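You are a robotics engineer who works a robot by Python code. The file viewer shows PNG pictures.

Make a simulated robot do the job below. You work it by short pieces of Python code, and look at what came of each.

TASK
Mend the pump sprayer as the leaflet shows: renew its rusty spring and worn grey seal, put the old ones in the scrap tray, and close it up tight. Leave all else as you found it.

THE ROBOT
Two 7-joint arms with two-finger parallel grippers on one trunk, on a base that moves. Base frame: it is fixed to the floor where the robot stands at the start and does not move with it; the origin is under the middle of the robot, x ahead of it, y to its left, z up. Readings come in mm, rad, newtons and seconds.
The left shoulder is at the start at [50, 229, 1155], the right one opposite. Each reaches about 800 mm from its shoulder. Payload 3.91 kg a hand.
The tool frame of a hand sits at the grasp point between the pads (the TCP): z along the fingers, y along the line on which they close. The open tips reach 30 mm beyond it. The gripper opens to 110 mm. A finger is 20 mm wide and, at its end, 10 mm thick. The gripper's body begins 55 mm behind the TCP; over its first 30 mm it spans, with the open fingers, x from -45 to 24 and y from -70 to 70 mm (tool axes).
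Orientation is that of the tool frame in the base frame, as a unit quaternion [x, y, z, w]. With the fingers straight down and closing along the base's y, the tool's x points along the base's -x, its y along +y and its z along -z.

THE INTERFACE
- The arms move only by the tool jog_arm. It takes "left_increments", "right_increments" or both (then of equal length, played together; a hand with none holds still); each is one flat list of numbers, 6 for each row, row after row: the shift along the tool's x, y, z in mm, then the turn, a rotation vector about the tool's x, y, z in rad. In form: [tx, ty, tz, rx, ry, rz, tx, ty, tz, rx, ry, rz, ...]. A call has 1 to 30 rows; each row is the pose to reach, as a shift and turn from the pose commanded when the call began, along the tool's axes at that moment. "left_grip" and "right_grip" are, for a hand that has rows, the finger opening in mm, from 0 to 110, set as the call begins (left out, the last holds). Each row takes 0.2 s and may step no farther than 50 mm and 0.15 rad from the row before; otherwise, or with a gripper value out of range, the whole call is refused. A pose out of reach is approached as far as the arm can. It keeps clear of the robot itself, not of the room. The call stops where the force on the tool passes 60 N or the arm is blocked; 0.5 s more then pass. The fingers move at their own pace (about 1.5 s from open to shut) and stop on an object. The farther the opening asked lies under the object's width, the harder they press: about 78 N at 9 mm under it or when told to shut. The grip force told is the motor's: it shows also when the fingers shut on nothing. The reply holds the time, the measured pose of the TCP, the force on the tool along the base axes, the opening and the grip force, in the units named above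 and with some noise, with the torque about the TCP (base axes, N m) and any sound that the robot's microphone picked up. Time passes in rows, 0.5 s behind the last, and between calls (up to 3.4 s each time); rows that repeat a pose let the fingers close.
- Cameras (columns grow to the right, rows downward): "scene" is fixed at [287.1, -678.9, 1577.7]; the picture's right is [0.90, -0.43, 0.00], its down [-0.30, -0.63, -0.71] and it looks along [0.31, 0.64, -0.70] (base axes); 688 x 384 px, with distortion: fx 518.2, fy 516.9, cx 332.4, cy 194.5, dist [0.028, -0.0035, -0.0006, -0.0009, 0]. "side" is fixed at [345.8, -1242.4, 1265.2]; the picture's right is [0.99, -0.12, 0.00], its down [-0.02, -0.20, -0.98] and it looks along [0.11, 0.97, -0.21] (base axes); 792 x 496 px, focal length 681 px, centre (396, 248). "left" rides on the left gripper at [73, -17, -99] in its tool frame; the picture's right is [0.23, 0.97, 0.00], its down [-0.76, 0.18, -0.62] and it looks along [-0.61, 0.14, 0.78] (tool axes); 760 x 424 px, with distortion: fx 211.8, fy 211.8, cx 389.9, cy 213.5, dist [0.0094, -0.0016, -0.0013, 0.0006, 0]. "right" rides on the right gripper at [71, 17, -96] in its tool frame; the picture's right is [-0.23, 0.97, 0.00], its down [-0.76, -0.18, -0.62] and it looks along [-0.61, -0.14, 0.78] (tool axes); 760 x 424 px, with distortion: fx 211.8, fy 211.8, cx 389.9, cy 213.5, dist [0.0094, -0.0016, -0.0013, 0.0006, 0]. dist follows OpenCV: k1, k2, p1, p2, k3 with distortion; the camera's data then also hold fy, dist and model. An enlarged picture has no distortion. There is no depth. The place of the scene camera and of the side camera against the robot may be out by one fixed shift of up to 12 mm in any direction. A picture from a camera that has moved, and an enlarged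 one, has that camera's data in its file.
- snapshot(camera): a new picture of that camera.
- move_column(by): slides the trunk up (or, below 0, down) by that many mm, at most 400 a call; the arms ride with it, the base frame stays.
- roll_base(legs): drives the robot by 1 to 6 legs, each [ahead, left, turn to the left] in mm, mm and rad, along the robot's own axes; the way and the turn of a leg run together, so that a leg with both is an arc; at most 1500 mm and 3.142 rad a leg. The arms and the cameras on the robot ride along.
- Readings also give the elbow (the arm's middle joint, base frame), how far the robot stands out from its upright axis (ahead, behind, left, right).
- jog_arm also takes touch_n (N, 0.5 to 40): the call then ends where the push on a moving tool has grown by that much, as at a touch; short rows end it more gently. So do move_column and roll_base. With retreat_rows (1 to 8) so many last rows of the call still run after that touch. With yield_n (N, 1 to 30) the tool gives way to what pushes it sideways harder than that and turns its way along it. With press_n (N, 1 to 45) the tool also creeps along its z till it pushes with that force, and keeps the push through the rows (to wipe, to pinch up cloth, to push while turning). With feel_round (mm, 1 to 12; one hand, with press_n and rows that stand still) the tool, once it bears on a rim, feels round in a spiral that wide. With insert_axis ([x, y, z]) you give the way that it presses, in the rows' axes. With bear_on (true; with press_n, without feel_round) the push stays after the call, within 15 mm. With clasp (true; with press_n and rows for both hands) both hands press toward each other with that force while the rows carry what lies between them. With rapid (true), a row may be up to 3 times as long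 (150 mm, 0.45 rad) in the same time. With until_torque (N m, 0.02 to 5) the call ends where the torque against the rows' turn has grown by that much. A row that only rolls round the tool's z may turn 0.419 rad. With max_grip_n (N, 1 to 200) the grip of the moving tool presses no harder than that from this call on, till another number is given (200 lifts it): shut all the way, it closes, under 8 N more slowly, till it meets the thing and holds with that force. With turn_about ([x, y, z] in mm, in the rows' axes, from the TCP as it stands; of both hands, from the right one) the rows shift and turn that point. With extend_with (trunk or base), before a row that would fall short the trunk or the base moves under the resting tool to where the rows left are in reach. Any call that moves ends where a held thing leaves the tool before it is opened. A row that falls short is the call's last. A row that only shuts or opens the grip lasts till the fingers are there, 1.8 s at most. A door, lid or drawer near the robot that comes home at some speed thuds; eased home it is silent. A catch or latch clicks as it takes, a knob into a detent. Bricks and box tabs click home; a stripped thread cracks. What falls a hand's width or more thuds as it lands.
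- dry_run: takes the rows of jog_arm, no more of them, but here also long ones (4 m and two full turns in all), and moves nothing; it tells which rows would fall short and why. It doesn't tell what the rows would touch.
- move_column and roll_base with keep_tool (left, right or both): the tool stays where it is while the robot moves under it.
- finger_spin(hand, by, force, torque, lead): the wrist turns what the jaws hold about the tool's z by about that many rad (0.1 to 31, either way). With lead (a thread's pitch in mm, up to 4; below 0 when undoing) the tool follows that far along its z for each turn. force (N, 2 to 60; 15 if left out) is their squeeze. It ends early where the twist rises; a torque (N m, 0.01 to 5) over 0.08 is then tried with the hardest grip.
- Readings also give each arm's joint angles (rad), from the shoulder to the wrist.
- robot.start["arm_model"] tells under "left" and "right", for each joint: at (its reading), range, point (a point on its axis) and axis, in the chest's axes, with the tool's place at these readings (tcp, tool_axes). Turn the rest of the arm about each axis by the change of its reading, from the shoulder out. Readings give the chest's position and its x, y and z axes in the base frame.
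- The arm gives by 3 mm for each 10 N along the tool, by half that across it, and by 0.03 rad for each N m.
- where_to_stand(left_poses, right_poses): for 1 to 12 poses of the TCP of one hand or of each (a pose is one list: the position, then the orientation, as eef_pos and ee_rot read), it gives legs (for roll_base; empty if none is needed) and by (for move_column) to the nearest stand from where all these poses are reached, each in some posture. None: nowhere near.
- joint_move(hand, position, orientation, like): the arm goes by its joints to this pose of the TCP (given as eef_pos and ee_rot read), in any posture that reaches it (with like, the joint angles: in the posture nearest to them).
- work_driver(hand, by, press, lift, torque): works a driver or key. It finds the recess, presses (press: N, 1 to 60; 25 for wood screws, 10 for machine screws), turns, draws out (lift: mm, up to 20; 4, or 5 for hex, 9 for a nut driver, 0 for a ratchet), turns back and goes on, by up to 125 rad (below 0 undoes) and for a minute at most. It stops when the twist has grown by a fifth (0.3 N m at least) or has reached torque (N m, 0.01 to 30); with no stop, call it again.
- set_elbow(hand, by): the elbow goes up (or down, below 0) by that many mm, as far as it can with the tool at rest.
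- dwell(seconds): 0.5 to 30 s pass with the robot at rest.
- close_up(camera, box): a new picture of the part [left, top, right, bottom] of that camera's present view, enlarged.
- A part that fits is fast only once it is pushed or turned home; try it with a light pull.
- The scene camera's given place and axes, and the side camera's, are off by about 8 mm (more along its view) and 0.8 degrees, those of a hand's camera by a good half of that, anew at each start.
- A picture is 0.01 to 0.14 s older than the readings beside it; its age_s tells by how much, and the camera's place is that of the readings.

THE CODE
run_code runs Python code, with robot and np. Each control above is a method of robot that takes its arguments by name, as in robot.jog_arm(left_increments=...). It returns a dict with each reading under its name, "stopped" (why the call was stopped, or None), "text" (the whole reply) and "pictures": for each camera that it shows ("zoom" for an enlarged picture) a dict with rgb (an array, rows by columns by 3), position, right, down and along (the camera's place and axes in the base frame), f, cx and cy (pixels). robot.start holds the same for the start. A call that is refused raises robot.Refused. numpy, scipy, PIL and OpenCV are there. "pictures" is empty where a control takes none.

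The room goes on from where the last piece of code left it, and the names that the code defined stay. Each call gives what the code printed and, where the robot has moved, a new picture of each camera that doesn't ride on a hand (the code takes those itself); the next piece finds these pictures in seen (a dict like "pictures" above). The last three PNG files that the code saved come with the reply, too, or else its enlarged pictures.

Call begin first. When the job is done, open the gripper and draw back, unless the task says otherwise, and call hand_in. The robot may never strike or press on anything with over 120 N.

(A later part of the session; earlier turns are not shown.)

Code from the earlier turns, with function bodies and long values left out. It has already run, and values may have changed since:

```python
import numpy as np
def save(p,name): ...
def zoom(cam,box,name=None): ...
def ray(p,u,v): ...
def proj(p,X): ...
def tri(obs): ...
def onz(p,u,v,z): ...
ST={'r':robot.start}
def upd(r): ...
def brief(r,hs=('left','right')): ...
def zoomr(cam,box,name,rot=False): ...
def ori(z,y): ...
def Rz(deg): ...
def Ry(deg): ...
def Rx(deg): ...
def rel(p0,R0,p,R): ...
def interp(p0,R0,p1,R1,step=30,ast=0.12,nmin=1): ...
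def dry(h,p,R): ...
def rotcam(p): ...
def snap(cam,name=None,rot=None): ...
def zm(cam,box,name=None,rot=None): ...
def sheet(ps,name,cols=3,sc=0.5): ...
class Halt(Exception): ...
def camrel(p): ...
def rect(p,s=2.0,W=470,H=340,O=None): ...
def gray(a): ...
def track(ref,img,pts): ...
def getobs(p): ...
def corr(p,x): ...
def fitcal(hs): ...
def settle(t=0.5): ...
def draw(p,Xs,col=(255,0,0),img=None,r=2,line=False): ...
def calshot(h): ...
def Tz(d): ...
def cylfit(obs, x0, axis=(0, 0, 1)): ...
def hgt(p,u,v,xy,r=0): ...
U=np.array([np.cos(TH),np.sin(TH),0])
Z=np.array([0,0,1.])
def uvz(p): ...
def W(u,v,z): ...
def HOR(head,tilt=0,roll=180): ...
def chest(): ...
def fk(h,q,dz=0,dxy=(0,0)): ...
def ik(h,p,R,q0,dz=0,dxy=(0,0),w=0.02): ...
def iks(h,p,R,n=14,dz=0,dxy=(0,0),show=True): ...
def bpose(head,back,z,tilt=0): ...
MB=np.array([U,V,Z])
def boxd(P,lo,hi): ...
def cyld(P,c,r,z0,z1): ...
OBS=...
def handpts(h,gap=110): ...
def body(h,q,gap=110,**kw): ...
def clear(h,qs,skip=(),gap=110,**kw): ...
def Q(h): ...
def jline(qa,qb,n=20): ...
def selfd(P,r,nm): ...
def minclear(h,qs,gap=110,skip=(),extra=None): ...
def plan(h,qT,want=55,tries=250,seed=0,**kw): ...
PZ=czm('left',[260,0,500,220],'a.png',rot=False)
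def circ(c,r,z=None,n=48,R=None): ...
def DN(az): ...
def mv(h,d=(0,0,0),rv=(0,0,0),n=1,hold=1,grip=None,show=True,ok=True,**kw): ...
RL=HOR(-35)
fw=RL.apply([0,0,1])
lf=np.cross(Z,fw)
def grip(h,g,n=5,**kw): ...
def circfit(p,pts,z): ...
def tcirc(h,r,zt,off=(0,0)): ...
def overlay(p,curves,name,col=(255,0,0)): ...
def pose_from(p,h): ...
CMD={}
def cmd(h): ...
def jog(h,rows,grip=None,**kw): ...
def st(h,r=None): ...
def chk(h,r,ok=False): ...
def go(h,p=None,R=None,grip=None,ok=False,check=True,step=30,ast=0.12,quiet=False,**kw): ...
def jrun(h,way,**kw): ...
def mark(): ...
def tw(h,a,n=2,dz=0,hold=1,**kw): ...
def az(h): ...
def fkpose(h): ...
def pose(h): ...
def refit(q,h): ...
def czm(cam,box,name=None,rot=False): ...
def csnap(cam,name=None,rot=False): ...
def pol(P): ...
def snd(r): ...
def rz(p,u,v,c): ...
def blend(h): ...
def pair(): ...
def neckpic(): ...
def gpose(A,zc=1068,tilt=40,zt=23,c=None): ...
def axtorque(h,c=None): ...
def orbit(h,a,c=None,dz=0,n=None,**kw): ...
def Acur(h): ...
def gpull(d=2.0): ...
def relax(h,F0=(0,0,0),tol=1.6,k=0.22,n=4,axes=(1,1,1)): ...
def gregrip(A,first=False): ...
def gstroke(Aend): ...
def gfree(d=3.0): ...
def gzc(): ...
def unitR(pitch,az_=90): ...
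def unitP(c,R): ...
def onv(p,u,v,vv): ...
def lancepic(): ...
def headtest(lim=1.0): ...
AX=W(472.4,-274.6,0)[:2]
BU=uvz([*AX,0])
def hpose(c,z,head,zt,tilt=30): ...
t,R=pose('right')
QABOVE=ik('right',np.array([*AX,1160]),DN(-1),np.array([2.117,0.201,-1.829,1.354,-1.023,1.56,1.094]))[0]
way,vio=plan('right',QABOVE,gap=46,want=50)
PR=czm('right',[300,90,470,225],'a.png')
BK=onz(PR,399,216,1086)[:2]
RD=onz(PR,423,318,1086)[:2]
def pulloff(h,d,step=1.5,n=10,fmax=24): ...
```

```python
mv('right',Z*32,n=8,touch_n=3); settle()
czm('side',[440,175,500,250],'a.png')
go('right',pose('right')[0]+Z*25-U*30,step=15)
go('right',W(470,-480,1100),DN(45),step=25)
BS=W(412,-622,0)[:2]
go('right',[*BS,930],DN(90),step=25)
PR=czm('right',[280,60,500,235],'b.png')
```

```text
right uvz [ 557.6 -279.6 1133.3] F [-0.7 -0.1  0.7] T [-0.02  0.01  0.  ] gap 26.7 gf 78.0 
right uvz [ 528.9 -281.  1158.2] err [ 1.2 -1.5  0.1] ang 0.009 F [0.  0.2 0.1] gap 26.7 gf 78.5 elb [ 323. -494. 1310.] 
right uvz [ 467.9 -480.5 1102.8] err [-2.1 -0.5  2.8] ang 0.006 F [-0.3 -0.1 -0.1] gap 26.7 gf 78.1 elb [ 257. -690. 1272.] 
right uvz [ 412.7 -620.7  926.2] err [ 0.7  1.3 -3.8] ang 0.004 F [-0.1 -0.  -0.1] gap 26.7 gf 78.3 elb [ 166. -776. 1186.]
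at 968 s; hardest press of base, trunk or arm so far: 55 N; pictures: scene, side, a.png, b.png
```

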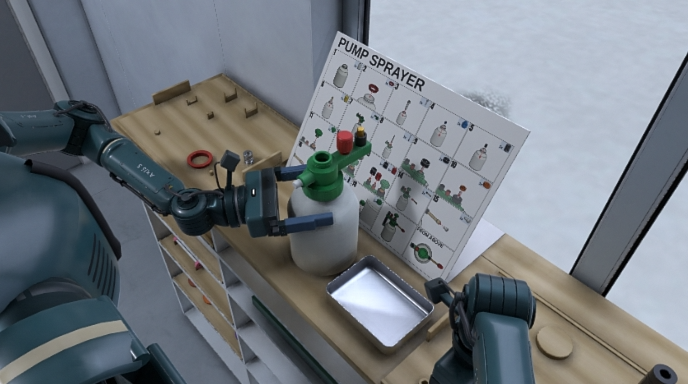

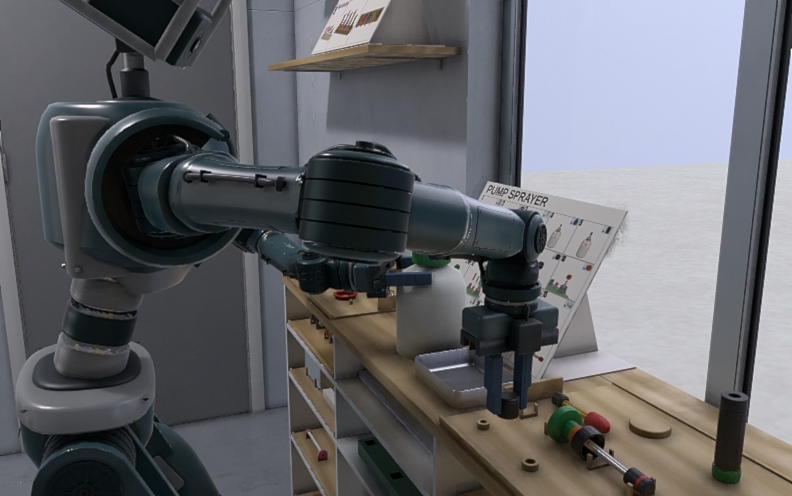

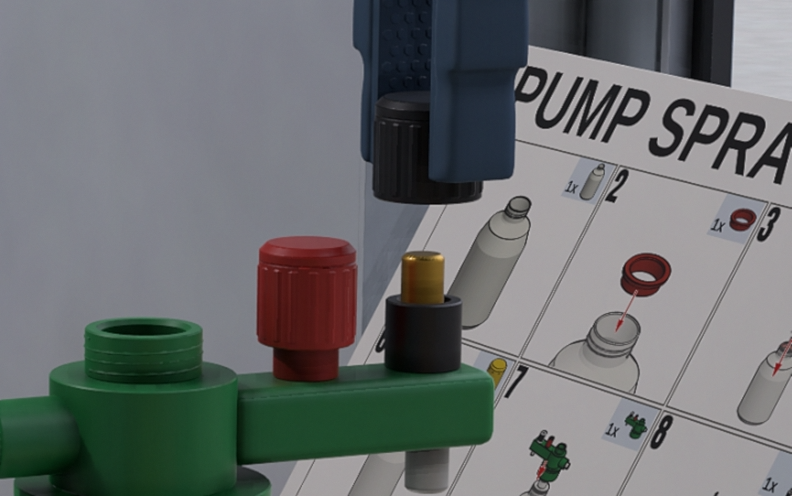

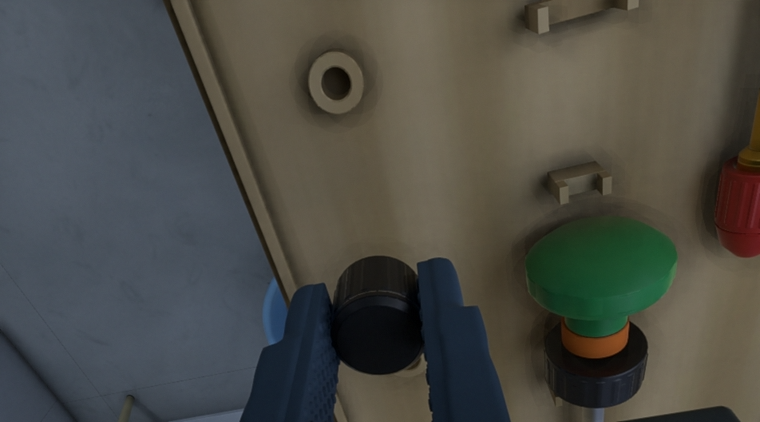

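```python
go('right',[*BS,893],DN(90),step=10,touch_n=3)
go('right',[*BS,877],DN(90),step=2,touch_n=2.5,ok=True); BLAY=pose('right')
grip('right',44,n=4); CMD.pop('right',None)
go('right',pose('right')[0]+Z*80,step=15)
go('right',W(470,-450,1150),DN(45),step=25)
go('right',[*RD,1145],DN(-1),step=25,grip=40)
PR=czm('right',[300,90,470,225],'a.png')
```

```text
right uvz [ 412.7 -621.1  894.6] err [0.7 0.9 1.6] ang 0.007 F [-0.4 -0.  -0.2] gap 26.7 gf 78.0 elb [ 170. -774. 1180.] 
right uvz [ 412.  -623.   882.4] err [ 0.  -1.   5.4] ang 0.009 F [-0.1 -0.4  1.3] gap 26.7 gf 78.2 elb [ 171. -770. 1175.] STOP stopped in row 9 (right hand): the force on the tool changed by as much as was a
right uvz [ 412.  -622.6  883.2] F [0.2 0.1 0. ] T [ 0.   -0.02  0.  ] gap 43.5 gf 0.1 
right uvz [ 410.7 -622.7  962.9] err [-1.3 -0.1 -0.3] ang 0.002 F [ 0.1 -0.3 -0.2] gap 43.5 gf 0.1 elb [ 157. -776. 1193.] 
right uvz [ 471.1 -451.1 1147.7] err [ 1.1 -1.1 -2.3] ang 0.004 F [ 0.5 -0.3 -0.2] gap 43.5 gf 0.1 elb [ 270. -671. 1290.] 
right uvz [ 519.  -277.1 1147.1] err [-2.   0.1  2.1] ang 0.005 F [ 0.2  0.4 -0.2] gap 39.7 gf 0.1 elb [ 325. -509. 1307.]
at 983 s; hardest press of base, trunk or arm so far: 55 N; pictures: scene, side, a.png
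```

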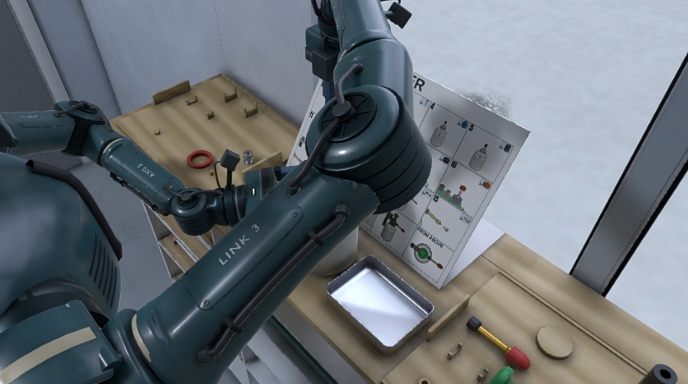

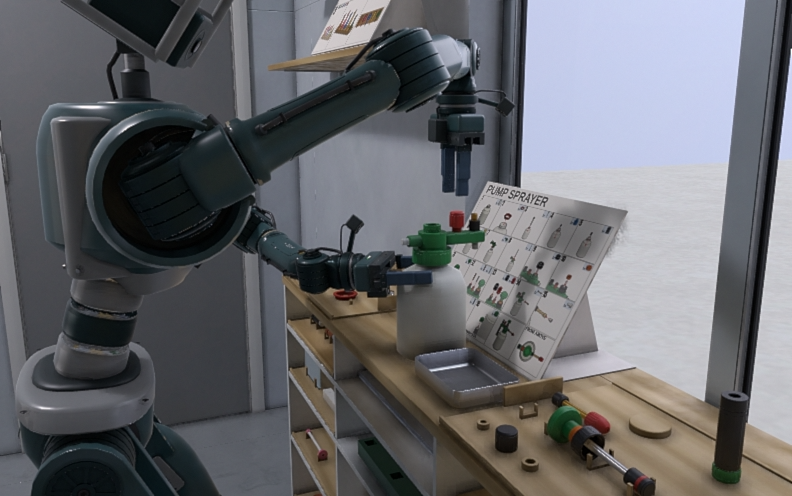

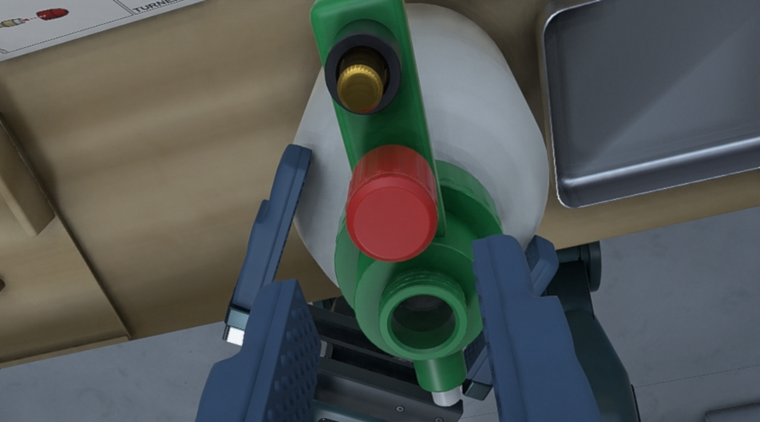

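```python
RD=onz(PR,390,223,1086)[:2]; print(uvz([*RD,0]))
go('right',[*RD,1097],DN(-1),step=8,touch_n=3)
grip('right',10,n=6); settle(); print(relax('right'))
RPOS=pose('right'); RPIC=czm('right',[300,90,470,235])
ok=pulloff('right',Z); print(ok)
if ok:
    mv('right',Z*32,n=8,touch_n=3); settle()
    czm('side',[420,175,500,250],'a.png')
    go('right',pose('right')[0]+Z*25-U*30,step=15)
    go('right',W(470,-480,1100),DN(45),step=25)
    RS_=W(412,-735,0)[:2]
    go('right',[*RS_,960],DN(90),step=25)
    go('right',[*RS_,893],DN(90),step=10,touch_n=3)
    go('right',[*RS_,877],DN(90),step=2,touch_n=2.5,ok=True); RLAY=pose('right')
    czm('side',[470,380,660,496],'b.png')
```

```text
[ 522.  -276.8    0. ]
right uvz [ 522.7 -276.7 1098. ] err [0.7 0.2 1. ] ang 0.005 F [-0.2 -0.  -0. ] gap 39.7 gf 0.1 elb [ 335. -514. 1285.] 
right uvz [ 522.3 -276.8 1097.4] F [ 0.5 -0.4 -0. ] T [ 0.03 -0.02  0.  ] gap 23.3 gf 77.8 
[ 0.7 -0.6  0.4]
right uvz [ 522.2 -276.8 1097.6] F [ 0.1 -0.5 -4.8] T [ 0.01 -0.01  0.01] gap 23.3 gf 77.9 
  >> heard pop
right uvz [ 521.4 -277.4 1100.3] F [0.1 0.1 0.4] T [-0.01 -0.02 -0.02] gap 23.3 gf 78.3 
True
right uvz [ 523.5 -276.5 1132.3] F [ 0.8 -0.   0. ] T [-0.01  0.   -0.01] gap 23.3 gf 77.7 
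right uvz [ 494.4 -276.6 1158. ] err [ 1.1 -0.2  0.8] ang 0.003 F [ 0.5 -0.1 -0.1] gap 23.3 gf 78.8 elb [ 321. -519. 1316.] 
right uvz [ 471.6 -480.4 1100.3] err [ 1.6 -0.4  0.3] ang 0.006 F [-0.1  0.3 -0.2] gap 23.3 gf 78.5 elb [ 260. -694. 1269.] 
right uvz [ 412.6 -734.9  960.9] err [0.6 0.1 0.9] ang 0.006 F [-0.3  0.3 -0.1] gap 23.3 gf 78.1 elb [ 124. -786. 1182.] 
right uvz [ 413.4 -734.9  893.9] err [1.4 0.1 0.9] ang 0.006 F [ 0.3 -0.3 -0.1] gap 23.3 gf 78.3 elb [ 132. -785. 1174.] 
right uvz [ 412.2 -735.4  883.1] err [ 0.2 -0.4  6.1] ang 0.005 F [ 0.2 -0.4  0.1] gap 23.3 gf 78.0 elb [ 130. -787. 1172.] STOP stopped in row 8 (right hand): the force on the tool changed by as much as was a
at 1008 s; hardest press of base, trunk or arm so far: 55 N; pictures: scene, side, a.png, b.png
```

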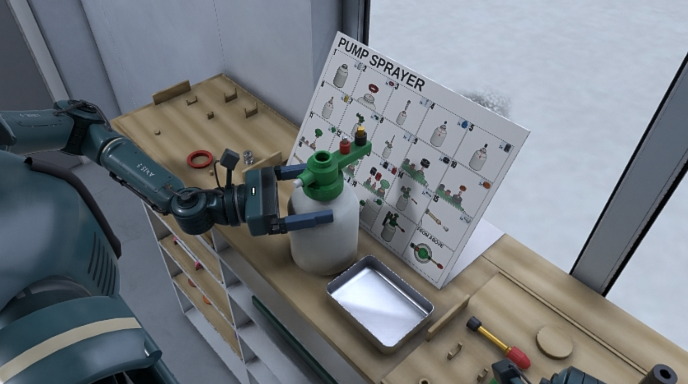

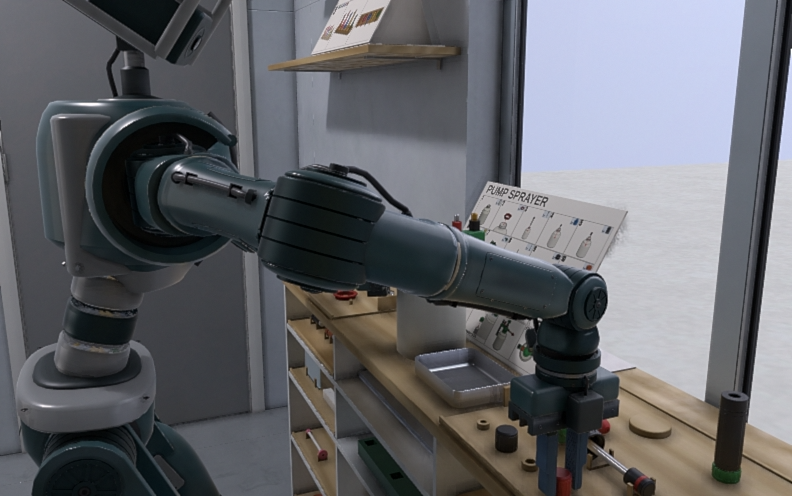

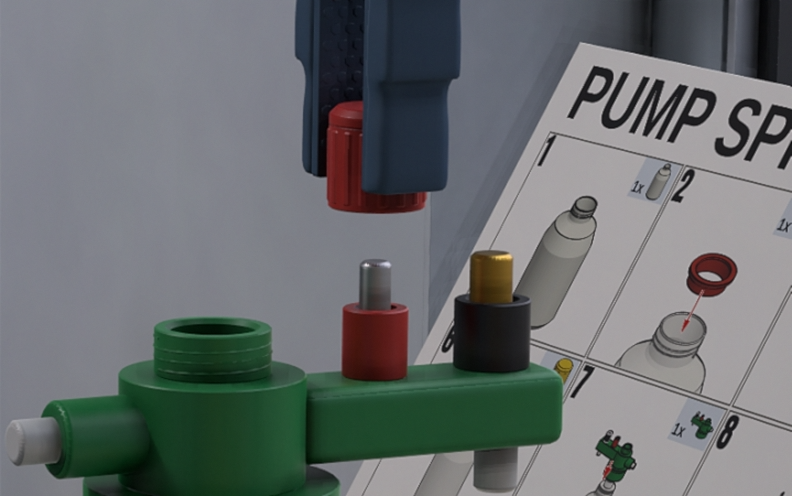

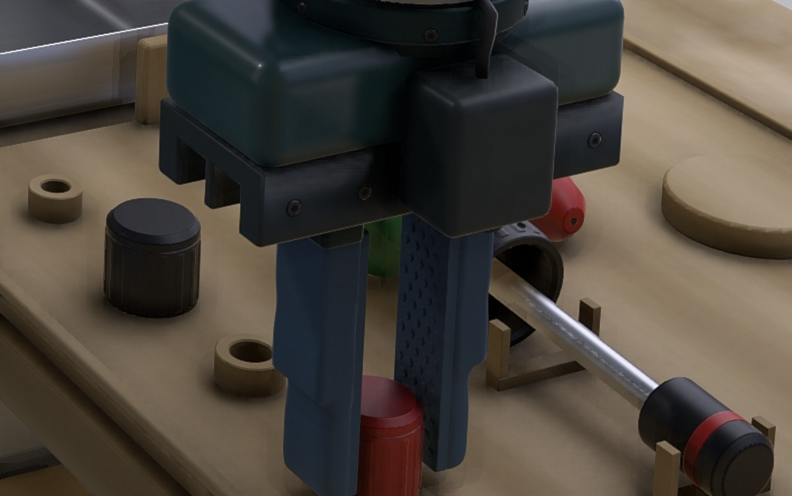

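```python
grip('right',40,n=4); CMD.pop('right',None)
go('right',pose('right')[0]+Z*90,step=15)
go('right',W(470,-450,1150),DN(45),step=25)
st('left')
def reseat_left(press=10):
    grip('left',110); CMD.pop('left',None)
    pb,_=bpose(-35,17,984.5)
    go('left',pb+lf*1.5,RL,step=2,touch_n=4,ok=True)
    grip('left',102,n=5); mv('left',-Z*press,n=4,grip=92,hold=4); st('left',settle())
AX=W(474.5,-276,0)[:2]; BU=uvz([*AX,0])
if ST['r']['left_finger_gap']<103: reseat_left()
print(headtest())
czm('left',[300,0,540,230],'a.png')
```

```text
right uvz [ 412.6 -736.9  883. ] F [-0.3  0.1 -0.1] T [0.02 0.   0.01] gap 39.5 gf 0.0 
right uvz [ 413.7 -734.4  973.5] err [1.2 2.5 0.5] ang 0.001 F [-0.2 -0.4 -0.1] gap 39.5 gf 0.0 elb [ 117. -790. 1181.] 
right uvz [ 472.  -452.2 1151.2] err [ 2.  -2.2  1.2] ang 0.007 F [ 0.1 -0.  -0. ] gap 39.5 gf 0.0 elb [ 276. -671. 1282.] 
left uvz [ 460.8 -264.2  990.9] F [-0.1 -0.2  5.5] T [-0.07 -0.03  0.03] gap 99.1 gf 58.6 
left uvz [ 460.1 -263.2  992. ] F [-0.1 -0.2  0.4] T [-0.    0.02  0.01] gap 109.8 gf 0.0 
left uvz [ 462.2 -265.5  981.7] err [ 0.7 -0.5 -2.8] ang 0.006 F [-0.3 -0.1 -0.7] gap 109.8 gf 0.1 elb [ 256.  139. 1013.] 
left uvz [ 462.2 -265.5  981.7] F [-0.3  0.2 -0.1] T [ 0.03 -0.02  0.02] gap 108.4 gf 48.6 
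left uvz [ 461.9 -265.8  982.1] F [ 0.6  2.7 16.1] T [-0.12 -0.03  0.  ] gap 108.0 gf 75.5 
left uvz [ 461.9 -265.9  982.1] F [ 0.6  2.7 15.3] T [-0.11  0.03 -0.06] gap 108.0 gf 75.7 
right uvz [ 475.4 -277.1 1060.8] err [ 0.9 -1.1 -0.2] ang 0.004 F [ 0.2 -0.1 -0. ] gap 63.7 gf 0.0 elb [ 336. -544. 1272.] 
right uvz [ 475.2 -277.6 1061.2] F [-0.2  0.8  0.3] T [-0.06 -0.02  0.03] gap 46.8 gf 78.1 
left uvz [ 461.9 -265.9  981.7] F [ 0.5  1.  14.4] T [-0.13 -0.1   0.06] gap 107.9 gf 74.8 
twist [-0.56, -0.95, -1.45]
right uvz [ 474.9 -276.5 1060.1] F [ 0.1 -0.4  0.5] T [0.01 0.01 0.  ] gap 63.7 gf 0.1 
right uvz [ 474.  -276.8 1140.3] err [-0.5 -0.8  0.3] ang 0.005 F [-0.   0.1 -0.4] gap 63.7 gf 0.1 elb [ 327. -539. 1305.] 
False
at 1040 s; hardest press of base, trunk or arm so far: 55 N; pictures: scene, side, a.png
```

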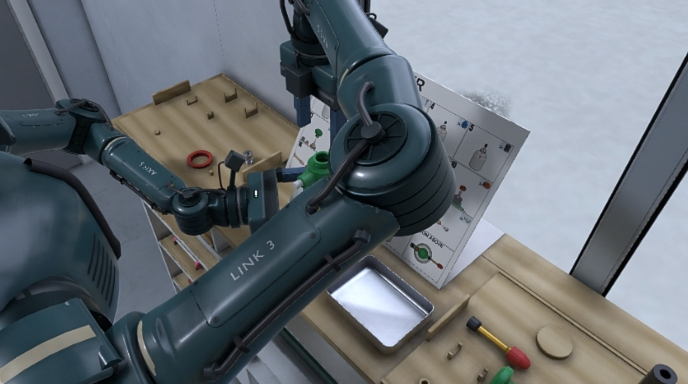

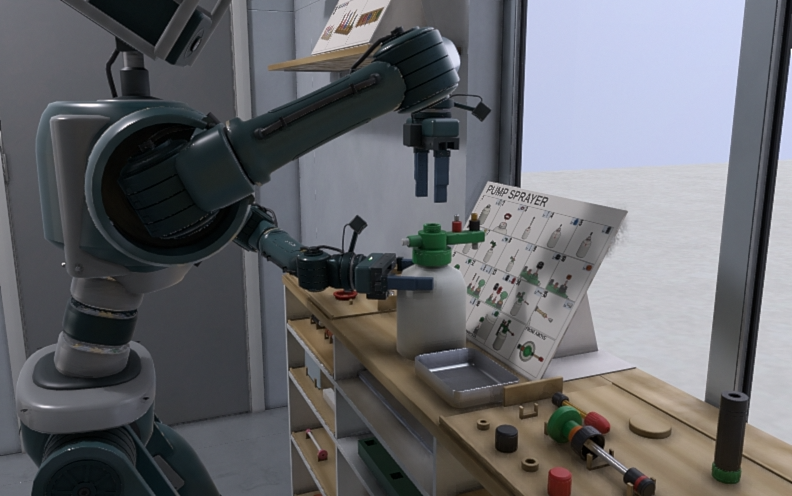

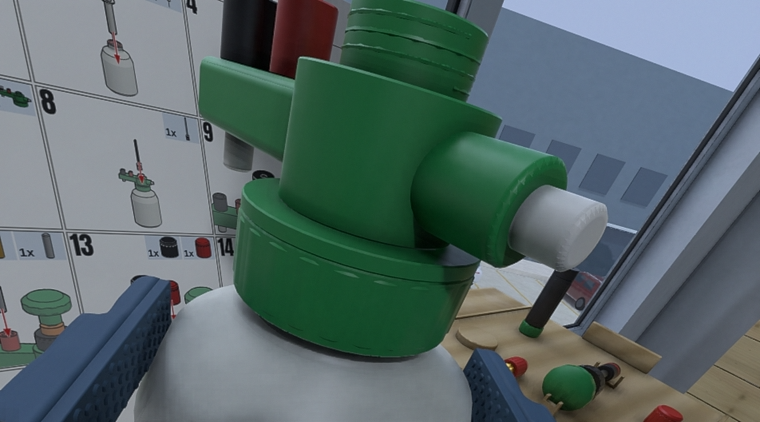

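```python
def oncyl(p,u,v,c,r):
    o,d=ray(p,u,v); a=d[:2]@d[:2]; e=o[:2]-c; b=2*e@d[:2]; cc=e@e-r*r; t=(-b-np.sqrt(b*b-4*a*cc))/(2*a); P=o+d*t
    q=MB@np.array([*(P[:2]-c),0]); return round(float(np.degrees(np.arctan2(q[1],q[0]))%360),1),round(float(P[2]),1)
print('start mark',oncyl(PZ,448,215,np.array([525.7,-135.6]),60),oncyl(PZ,474,218,np.array([525.7,-135.6]),60),'bar 90.8')
grip('left',110); CMD.pop('left',None)
go('left',*bpose(-35,110,984),step=15)
PL=czm('left',[260,40,520,260],'a.png'); overlay(PL,[circ(AX,60,960),circ(AX,33,1003)],'a.png')
czm('left',[320,110,440,180],'b.png')
PR=czm('right',[280,10,480,185],'c.png')
```

```text
start mark (157.7, 950.7) (169.7, 951.5) bar 90.8
left uvz [ 460.8 -267.1  981.7] F [-0.2  0.1  0.1] T [-0.02  0.01 -0.01] gap 109.9 gf 0.1 
left uvz [ 387.2 -212.6  980.1] err [ 2.8  0.3 -3.9] ang 0.007 F [ 1.9 -1.2  7.9] gap 109.9 gf 0.2 elb [ 201.  196. 1017.]
at 1044 s; hardest press of base, trunk or arm so far: 55 N; pictures: scene, side, a.png, b.png, c.png
```

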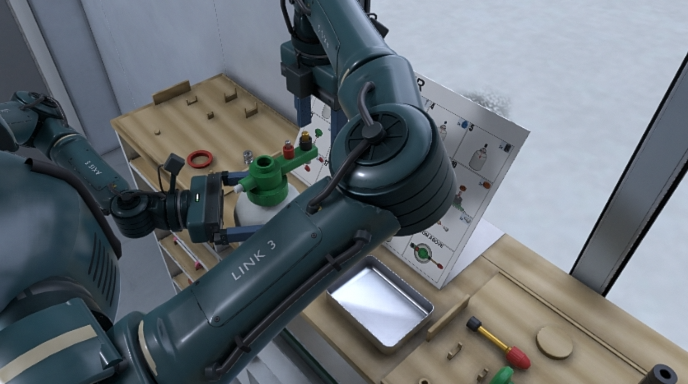

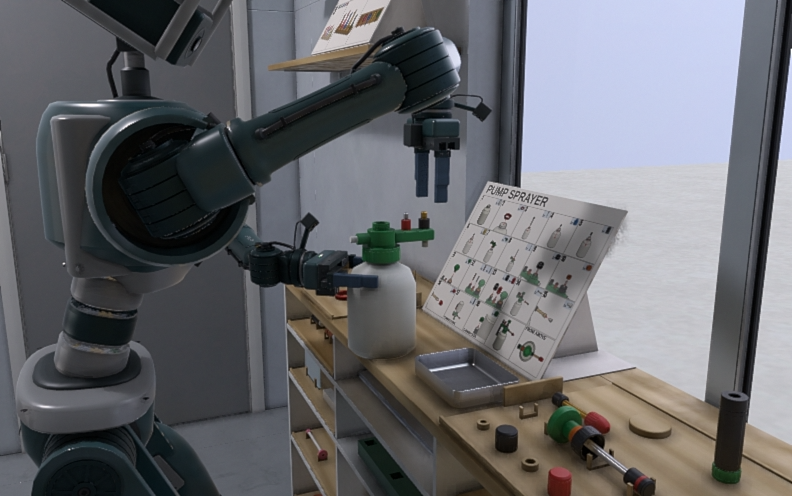

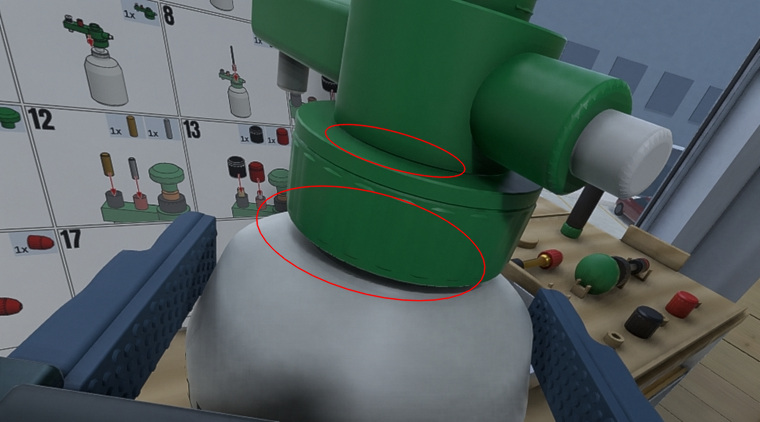

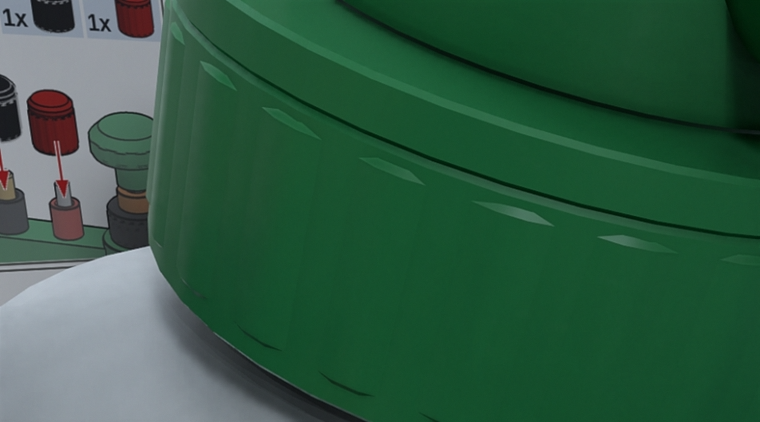

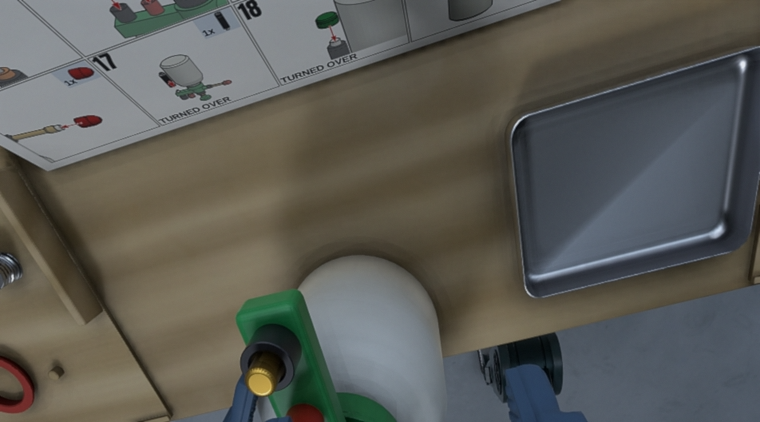

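```python
grip('left',103,n=5); settle(); st('left')
t,R=pose('left'); print(uvz(t+17*fw))
d=W(470,-272,0)-(t+17*fw)*[1,1,0]
mv('left',d,n=14); settle(); st('left')
PR=czm('right',[280,60,500,235],'a.png')
```

```text
left uvz [ 386.9 -212.7  979.7] F [ 1.4 -0.9  6.5] T [-0.04 -0.27 -0.07] gap 109.4 gf 45.8 
left uvz [ 386.9 -212.7  979.7] F [ 1.5 -0.9  5.6] T [-0.01 -0.29 -0.07] gap 109.4 gf 46.2 
[ 400.8 -222.4  979.7]
left uvz [ 454.6 -261.8  979.5] F [-2.6  1.7  8.1] T [ 0.1  -0.15  0.08] gap 109.0 gf 46.1 
left uvz [ 454.6 -261.8  979.5] F [-1.4  1.3  7.5] T [ 0.03 -0.18  0.04] gap 109.0 gf 45.7
at 1050 s; hardest press of base, trunk or arm so far: 55 N; pictures: scene, side, a.png
```

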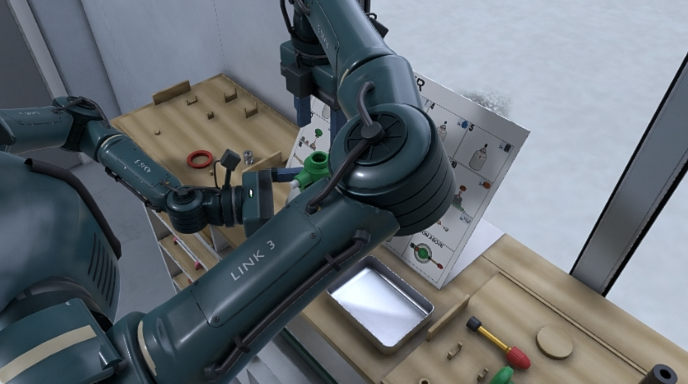

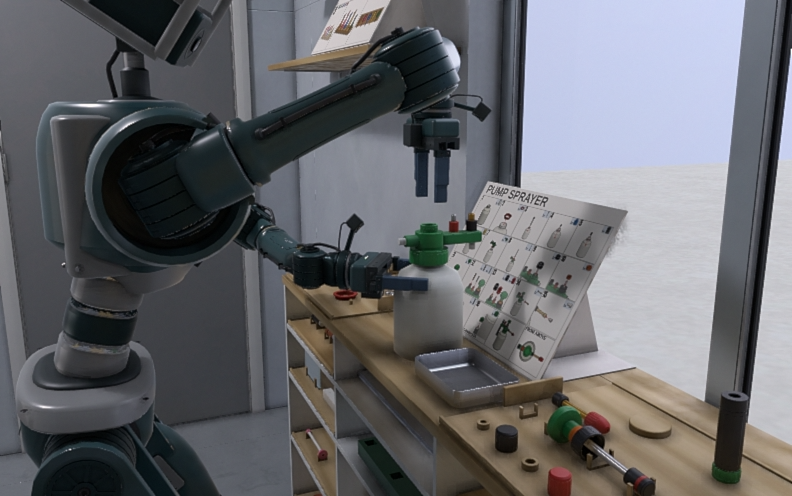

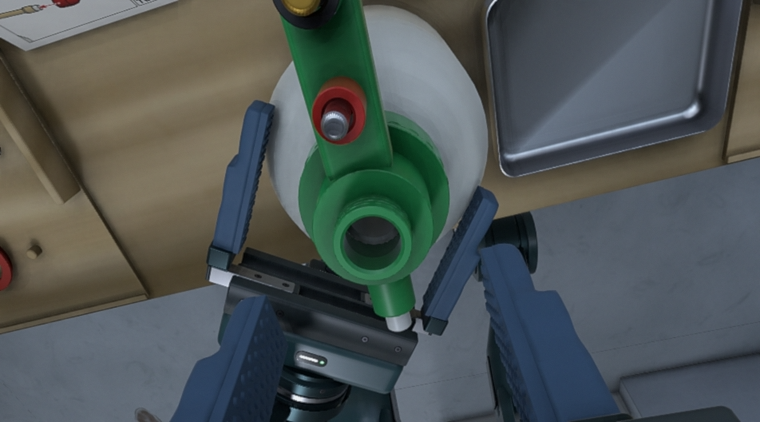

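```python
kc=circfit(PR,[(334,240),(412,240),(373,279),(373,201)],1068); print(kc); AX=kc[0][:2].copy(); c=AX; BU=uvz([*AX,0]); print(BU,'pin',pol(onz(PR,334,124,1081)),'stub',pol(onz(PR,400,322,1040)))
mv('left',Z*5,n=2,grip=110,hold=3); settle(); CMD.pop('left',None); st('left')
ab=pol(onz(PR,400,322,1040))[1]-180
ab=(ab+180)%360-180; print(ab)
go('right',[*AX,1120],DN(ab+37),grip=62)
go('right',[*AX,1060],DN(ab+37),step=8,touch_n=4)
grip('right',30,n=6); settle(); print(relax('right'))
mv('right',-Z*3,n=2)
reseat_left(12); st('right')
M=[neckpic()]
for k in range(14):
    r=tw('right',0.03 if k<5 else 0.02); settle(); print(az('right'),ST['r']['right_wrist_torque'][2],ST['r']['left_wrist_torque'][2],ST['r']['left_finger_gap'],ST['r']['right_finger_gap']); M.append(neckpic())
    if abs(ST['r']['right_wrist_torque'][2])>3.2 or ST['r']['left_gripper_force']<25 or (k>3 and abs(ST['r']['right_wrist_torque'][2])<0.8): break
st('right'); st('left')
sheet([M[0],M[-1]],'a.png',cols=2,sc=0.8)
```

```text
(array([ 530.8, -130.2,   15.2]), np.float64(0.5))
[ 472.4 -274.8    0. ] pin (45.8, -0.0) stub (55.9, 178.3)
left uvz [ 455.4 -260.9  979.6] F [ 0.1 -0.6 -0.1] T [-0.02 -0.06  0.04] gap 110.0 gf 1.4 
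left uvz [ 455.5 -260.9  979.7] F [ 0.1 -0.3 -0.1] T [-0.04 -0.02  0.03] gap 110.0 gf 0.3 
-1.6999999999999886
right uvz [ 473.7 -275.5 1119.4] err [ 1.3 -0.7 -0.6] ang 0.006 F [ 0.3 -0.2 -0.1] gap 62.5 gf 0.1 elb [ 333. -542. 1282.] 
right uvz [ 472.4 -274.2 1059.4] err [ 0.   0.6 -0.6] ang 0.004 F [0.5 0.1 0.1] gap 62.5 gf 0.0 elb [ 342. -547. 1257.] 
right uvz [ 472.3 -273.9 1059.4] F [-0.6  1.2 -0. ] T [ 0.03 -0.01 -0.04] gap 46.6 gf 78.2 
[-0.4  1.3 -0.3]
right uvz [ 472.4 -273.9 1059.4] F [-1.3  1.7  3.3] T [0.02 0.05 0.01] gap 46.6 gf 77.8 
left uvz [ 454.9 -261.2  980.9] F [ 1.5 -0.7 -0.2] T [-0.03 -0.02 -0.03] gap 110.0 gf 0.8 
left uvz [ 456.3 -262.5  980.6] err [-3.   1.3 -3.9] ang 0.013 F [-0.3 -0.9  1.3] gap 109.9 gf 0.0 elb [ 254.  139. 1013.] STOP stopped in row 4 (left hand): the force on the tool changed by as much as was as
left uvz [ 456.4 -262.5  980.5] F [-0.2 -0.3  0.3] T [0.01 0.01 0.  ] gap 108.9 gf 61.1 
left uvz [ 456.1 -261.7  980.8] F [ 0.3  1.3 22.7] T [-0.16 -0.13 -0.03] gap 107.8 gf 70.6 
left uvz [ 456.1 -261.7  980.8] F [ 0.3  1.1 22.5] T [-0.18 -0.15 -0.02] gap 107.8 gf 70.6 
right uvz [ 473.2 -275.3 1059.1] F [ 2.9 -0.1 -0.1] T [-0.    0.02 -0.03] gap 46.6 gf 78.2 
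36.1 -0.58 0.3 107.8 46.6
37.0 -1.05 0.76 107.8 46.6
37.7 -1.6 1.16 107.8 46.6
39.2 -1.76 1.51 107.8 46.6
40.8 -1.95 1.69 107.8 46.4
42.1 -1.92 1.73 107.8 46.8
42.7 -2.23 1.99 107.8 46.8
43.2 -2.51 2.21 107.7 46.8
43.8 -2.71 2.29 107.7 46.8
44.7 -2.88 2.47 107.6 46.8
45.6 -2.98 2.72 107.2 46.8
46.1 -3.2 2.81 107.2 46.8
47.5 -3.06 2.96 107.1 46.8
49.4 -2.78 2.83 107.1 46.8
right uvz [ 473.6 -274.1 1058.9] F [ 3.3  6.2 -0.3] T [-0.23  0.02 -2.78] gap 46.8 gf 78.3 
left uvz [ 455.5 -262.1  981.7] F [-4.2 -5.6 25.9] T [-0.19 -0.4   2.83] gap 107.1 gf 65.6
at 1084 s; hardest press of base, trunk or arm so far: 55 N; pictures: scene, side, a.png
```

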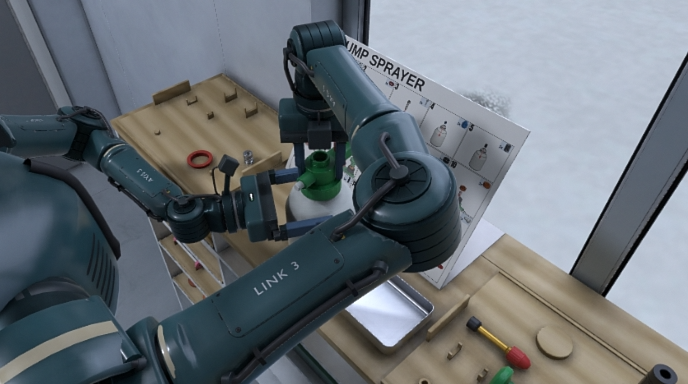

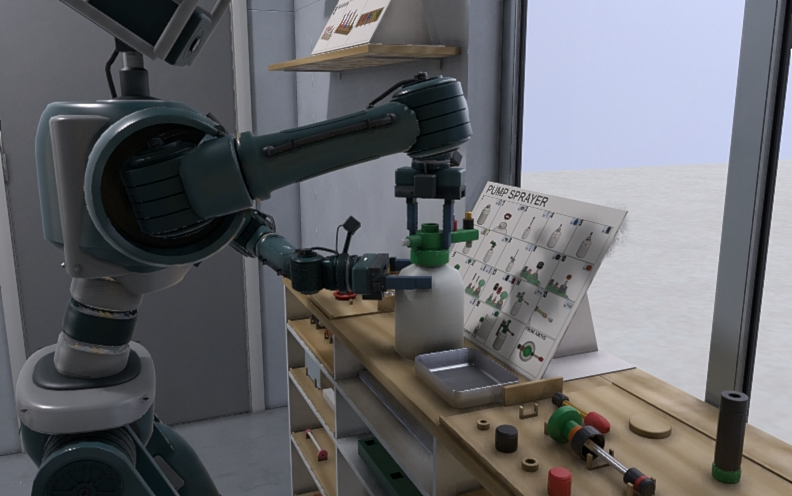

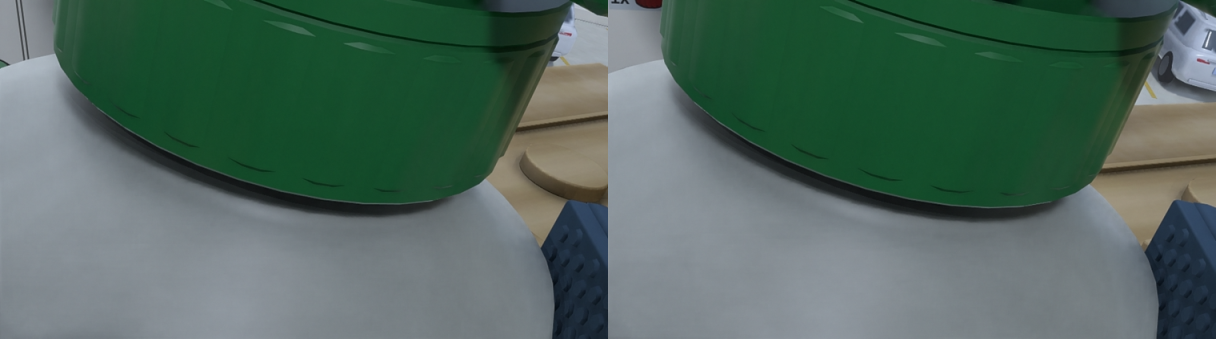

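```python
for k in range(5):
    r=tw('right',0.08,n=4); settle(); print(az('right'),ST['r']['right_wrist_torque'][2],ST['r']['left_wrist_torque'][2],ST['r']['left_finger_gap'],ST['r']['left_gripper_force'],uvz(pose('left')[0]),uvz(ST['r']['left_mean force']))
    if abs(ST['r']['right_wrist_torque'][2])>3.6 or ST['r']['left_gripper_force']<25 or ST['r']['left_finger_gap']<102: break
csnap('left','a.png'); czm('side',[380,200,490,370],'b.png')
```

```text
56.7 -1.38 1.66 107.1 65.0 [ 456.4 -262.   981.8] [-3.4 -1.8 25.2]
62.5 -0.86 1.17 107.1 65.6 [ 455.9 -262.1  981.6] [-2.4  0.6 25. ]
68.3 -0.32 0.62 107.1 65.9 [ 456.1 -262.2  982.2] [-2.3  2.  24.9]
73.1 -0.1 0.33 107.1 65.2 [ 456.3 -262.3  981.9] [-2.2  2.7 24.5]
77.5 -0.1 0.22 107.1 65.4 [ 455.7 -263.   982.1] [-1.9  4.1 24.2]
at 1092 s; hardest press of base, trunk or arm so far: 55 N; pictures: scene, side, a.png, b.png
```

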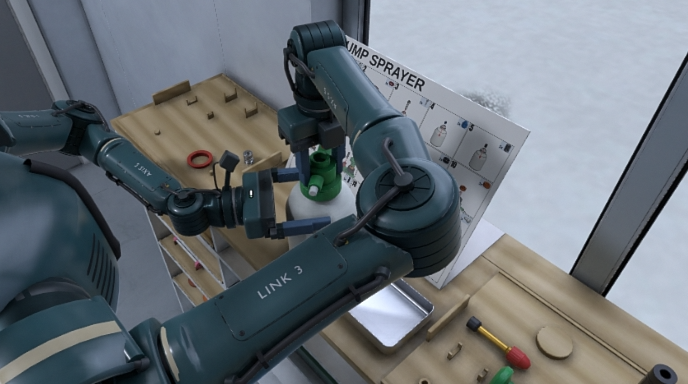

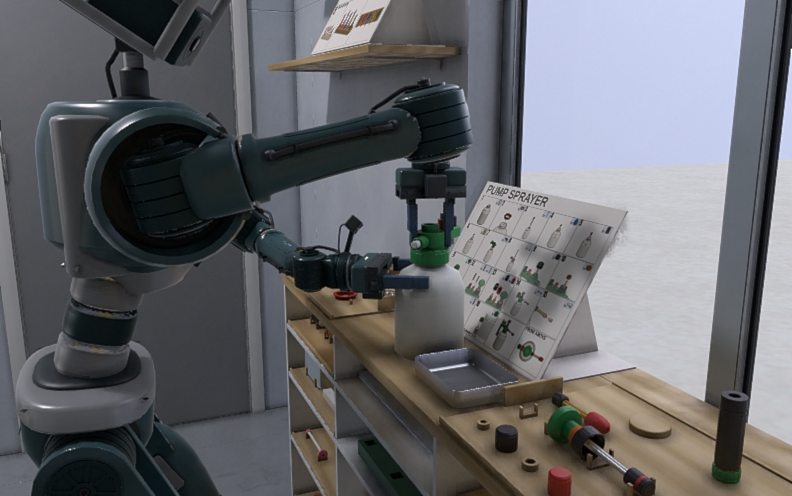

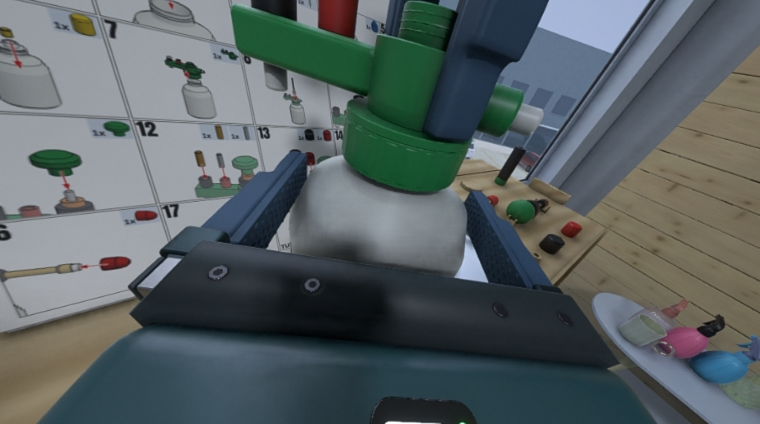

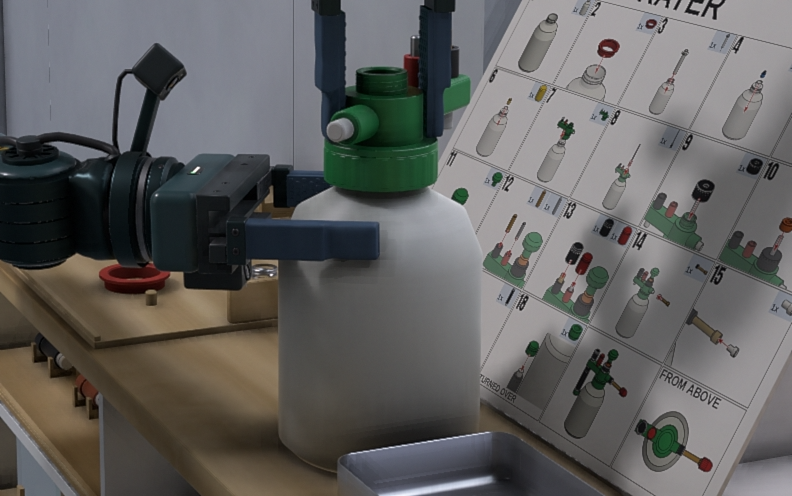

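```python
HT=[38.0]; PITCH=4.0
def hfree(d=3.0):
    f0=ST['r']['right_mean force'][2]; z0=pose('right')[0][2]
    mv('right',Z*d,n=2,show=False); settle(); f=ST['r']['right_mean force'][2]; z1=pose('right')[0][2]
    free=(f>-2.6 and f-f0>-2.8)
    print('  pull',f0,f,'dz',round(z1-z0,1),'FREE' if free else '')
    if not free: mv('right',-Z*d,n=2,show=False); settle()
    return free
def hturn(deg,seg=45):
    n=int(np.ceil(abs(deg)/seg))
    for k in range(n):
        a=np.radians(deg/n); tw('right',a,n=int(np.ceil(abs(a)/0.2)),dz=PITCH*a/6.283); settle(); HT.append(deg/n)
        F=uvz(ST['r']['right_mean force']); T=ST['r']['right_wrist_torque'][2]
        print('  turned',round(sum(HT)),'az',az('right'),'T',T,'F',F,'z',pose('right')[0][2].round(1),'j7',Q('right')[6])
        if abs(T)>0.6: raise Halt('torque')
        if np.linalg.norm(F)>4: relax('right')
print(Q('right')); relax('right')
hturn(135); hfree()
czm('left',[300,60,540,230],'a.png'); st('left')
```

```text
[ 1.806  0.251 -1.656  1.456 -1.342  1.578 -0.162]
  turned 83 az 122.6 T -0.07 F [ 0.6  2.7 -0.1] z 1059.7 j7 -0.946
  turned 128 az 167.6 T -0.13 F [ 2.3  4.6 -0.3] z 1060.1 j7 -1.728
  turned 173 az -147.7 T -0.07 F [ 1.2  1.9 -0.4] z 1060.6 j7 -2.503
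  pull -0.43 -9.68 dz 0.0 
left uvz [ 455.9 -262.3  982.2] F [-0.4  0.2 24. ] T [-0.29 -0.31  0.09] gap 107.0 gf 64.9
at 1106 s; hardest press of base, trunk or arm so far: 55 N; pictures: scene, side, a.png
```

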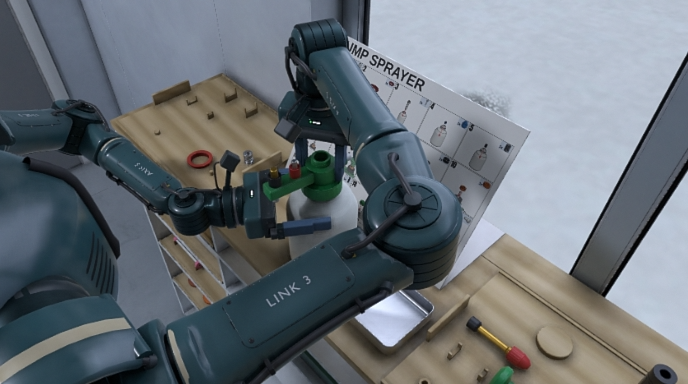

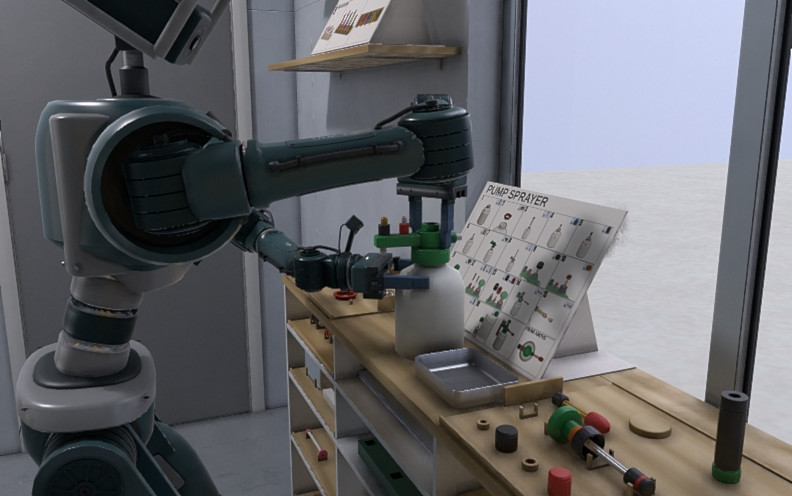

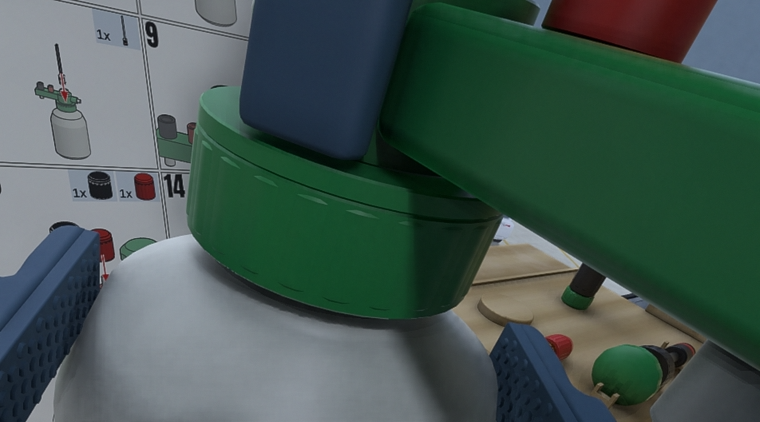

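```python
def spin_to(h,pos,az_t,sign):
    "turn the upright hand about the vertical to azimuth az_t; sign +1 counterclockwise"
    d=((az_t-az(h))*sign)%360; a0=az(h); n=int(np.ceil(d/100))
    for k in range(1,n+1): go(h,pos,DN(a0+sign*d*k/n),ast=0.14,quiet=k<n)
def hz(): return 1060+PITCH*sum(HT)/360
def hregrip(az_t,sign=-1):
    grip('right',62,n=3); CMD.pop('right',None)
    go('right',[*AX,hz()+62],DN(az('right')),step=15,quiet=True)
    spin_to('right',np.array([*AX,hz()+62]),az_t,sign)
    go('right',[*AX,hz()+10],DN(az_t),step=12,touch_n=4,quiet=True)
    go('right',[*AX,hz()],DN(az_t),step=5,touch_n=4)
    grip('right',30,n=6); settle(); print(relax('right'))
BARAZ=171.0
hregrip(BARAZ-180)
hturn(180,60); BARAZ+=180; fr=hfree()
czm('left',[300,60,540,230],'a.png')
```

```text
right uvz [ 476.  -275.1 1060.4] F [-0.1 -0.1 -0.3] T [ 0.   -0.02 -0.01] gap 62.3 gf 0.1 
right uvz [ 472.7 -274.4 1123.4] err [ 0.2  0.4 -0.5] ang 0.006 F [-0.  -0.5  0.1] gap 62.3 gf 0.0 elb [ 324. -536. 1310.] 
right uvz [ 472.4 -275.3 1062.4] err [-0.  -0.6  0.5] ang 0.002 F [0.1 0.2 0.2] gap 62.3 gf 0.0 elb [ 338. -542. 1280.] 
right uvz [ 473.  -275.5 1062.8] F [-0.2 -1.4  0.1] T [-0.03 -0.   -0.01] gap 47.2 gf 78.1 
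[-0.9 -0.9 -0.2]
  turned 233 az 51.1 T -0.07 F [-0.8 -3.6  0.1] z 1063.4 j7 0.276
  turned 293 az 110.8 T -0.1 F [ 4.5 -3.9 -1.6] z 1063.0 j7 -0.749
  turned 353 az 170.9 T -0.08 F [-0.3  0.1  2.3] z 1064.4 j7 -1.792
  pull 2.26 -1.64 dz 0.0
at 1142 s; hardest press of base, trunk or arm so far: 55 N; pictures: scene, side, a.png
```

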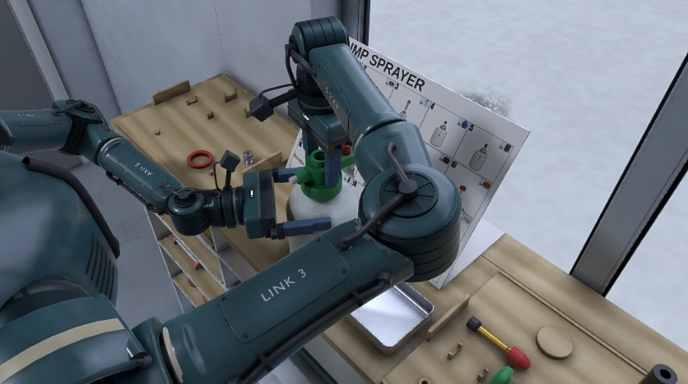

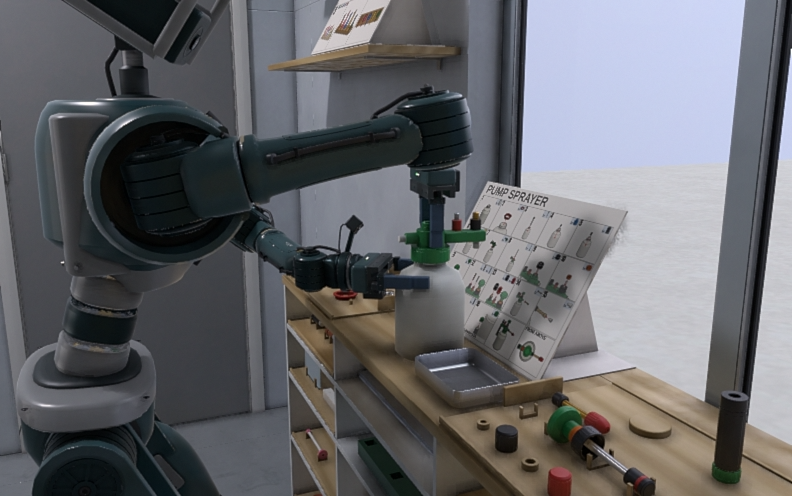

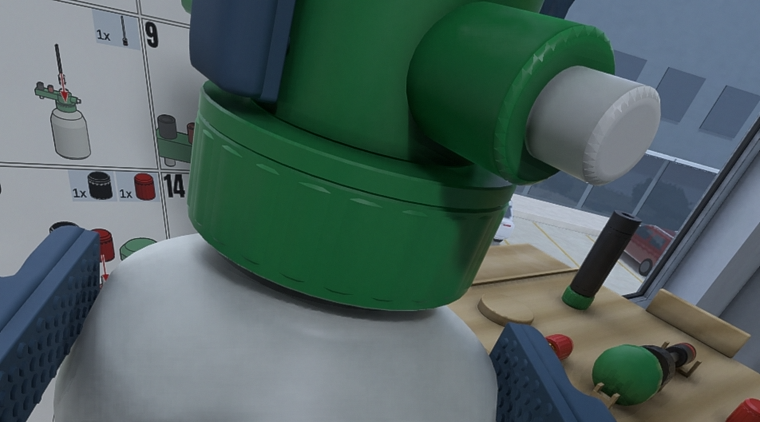

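```python
import inspect
st('left');st('right')
print(HT,BARAZ)
```

```text
left uvz [ 455.8 -262.4  982.2] F [ 0.2  0.2 24.1] T [-0.27 -0.32  0.08] gap 107.0 gf 64.5 
right uvz [ 476.  -276.8 1064.4] F [-1.1  1.5  2.5] T [ 0.01  0.08 -0.09] gap 47.2 gf 78.8 
[38.0, 45.0, 45.0, 45.0, 60.0, 60.0, 60.0] 351.0
at 1142 s; hardest press of base, trunk or arm so far: 55 N; pictures: none, as the robot has not moved
```

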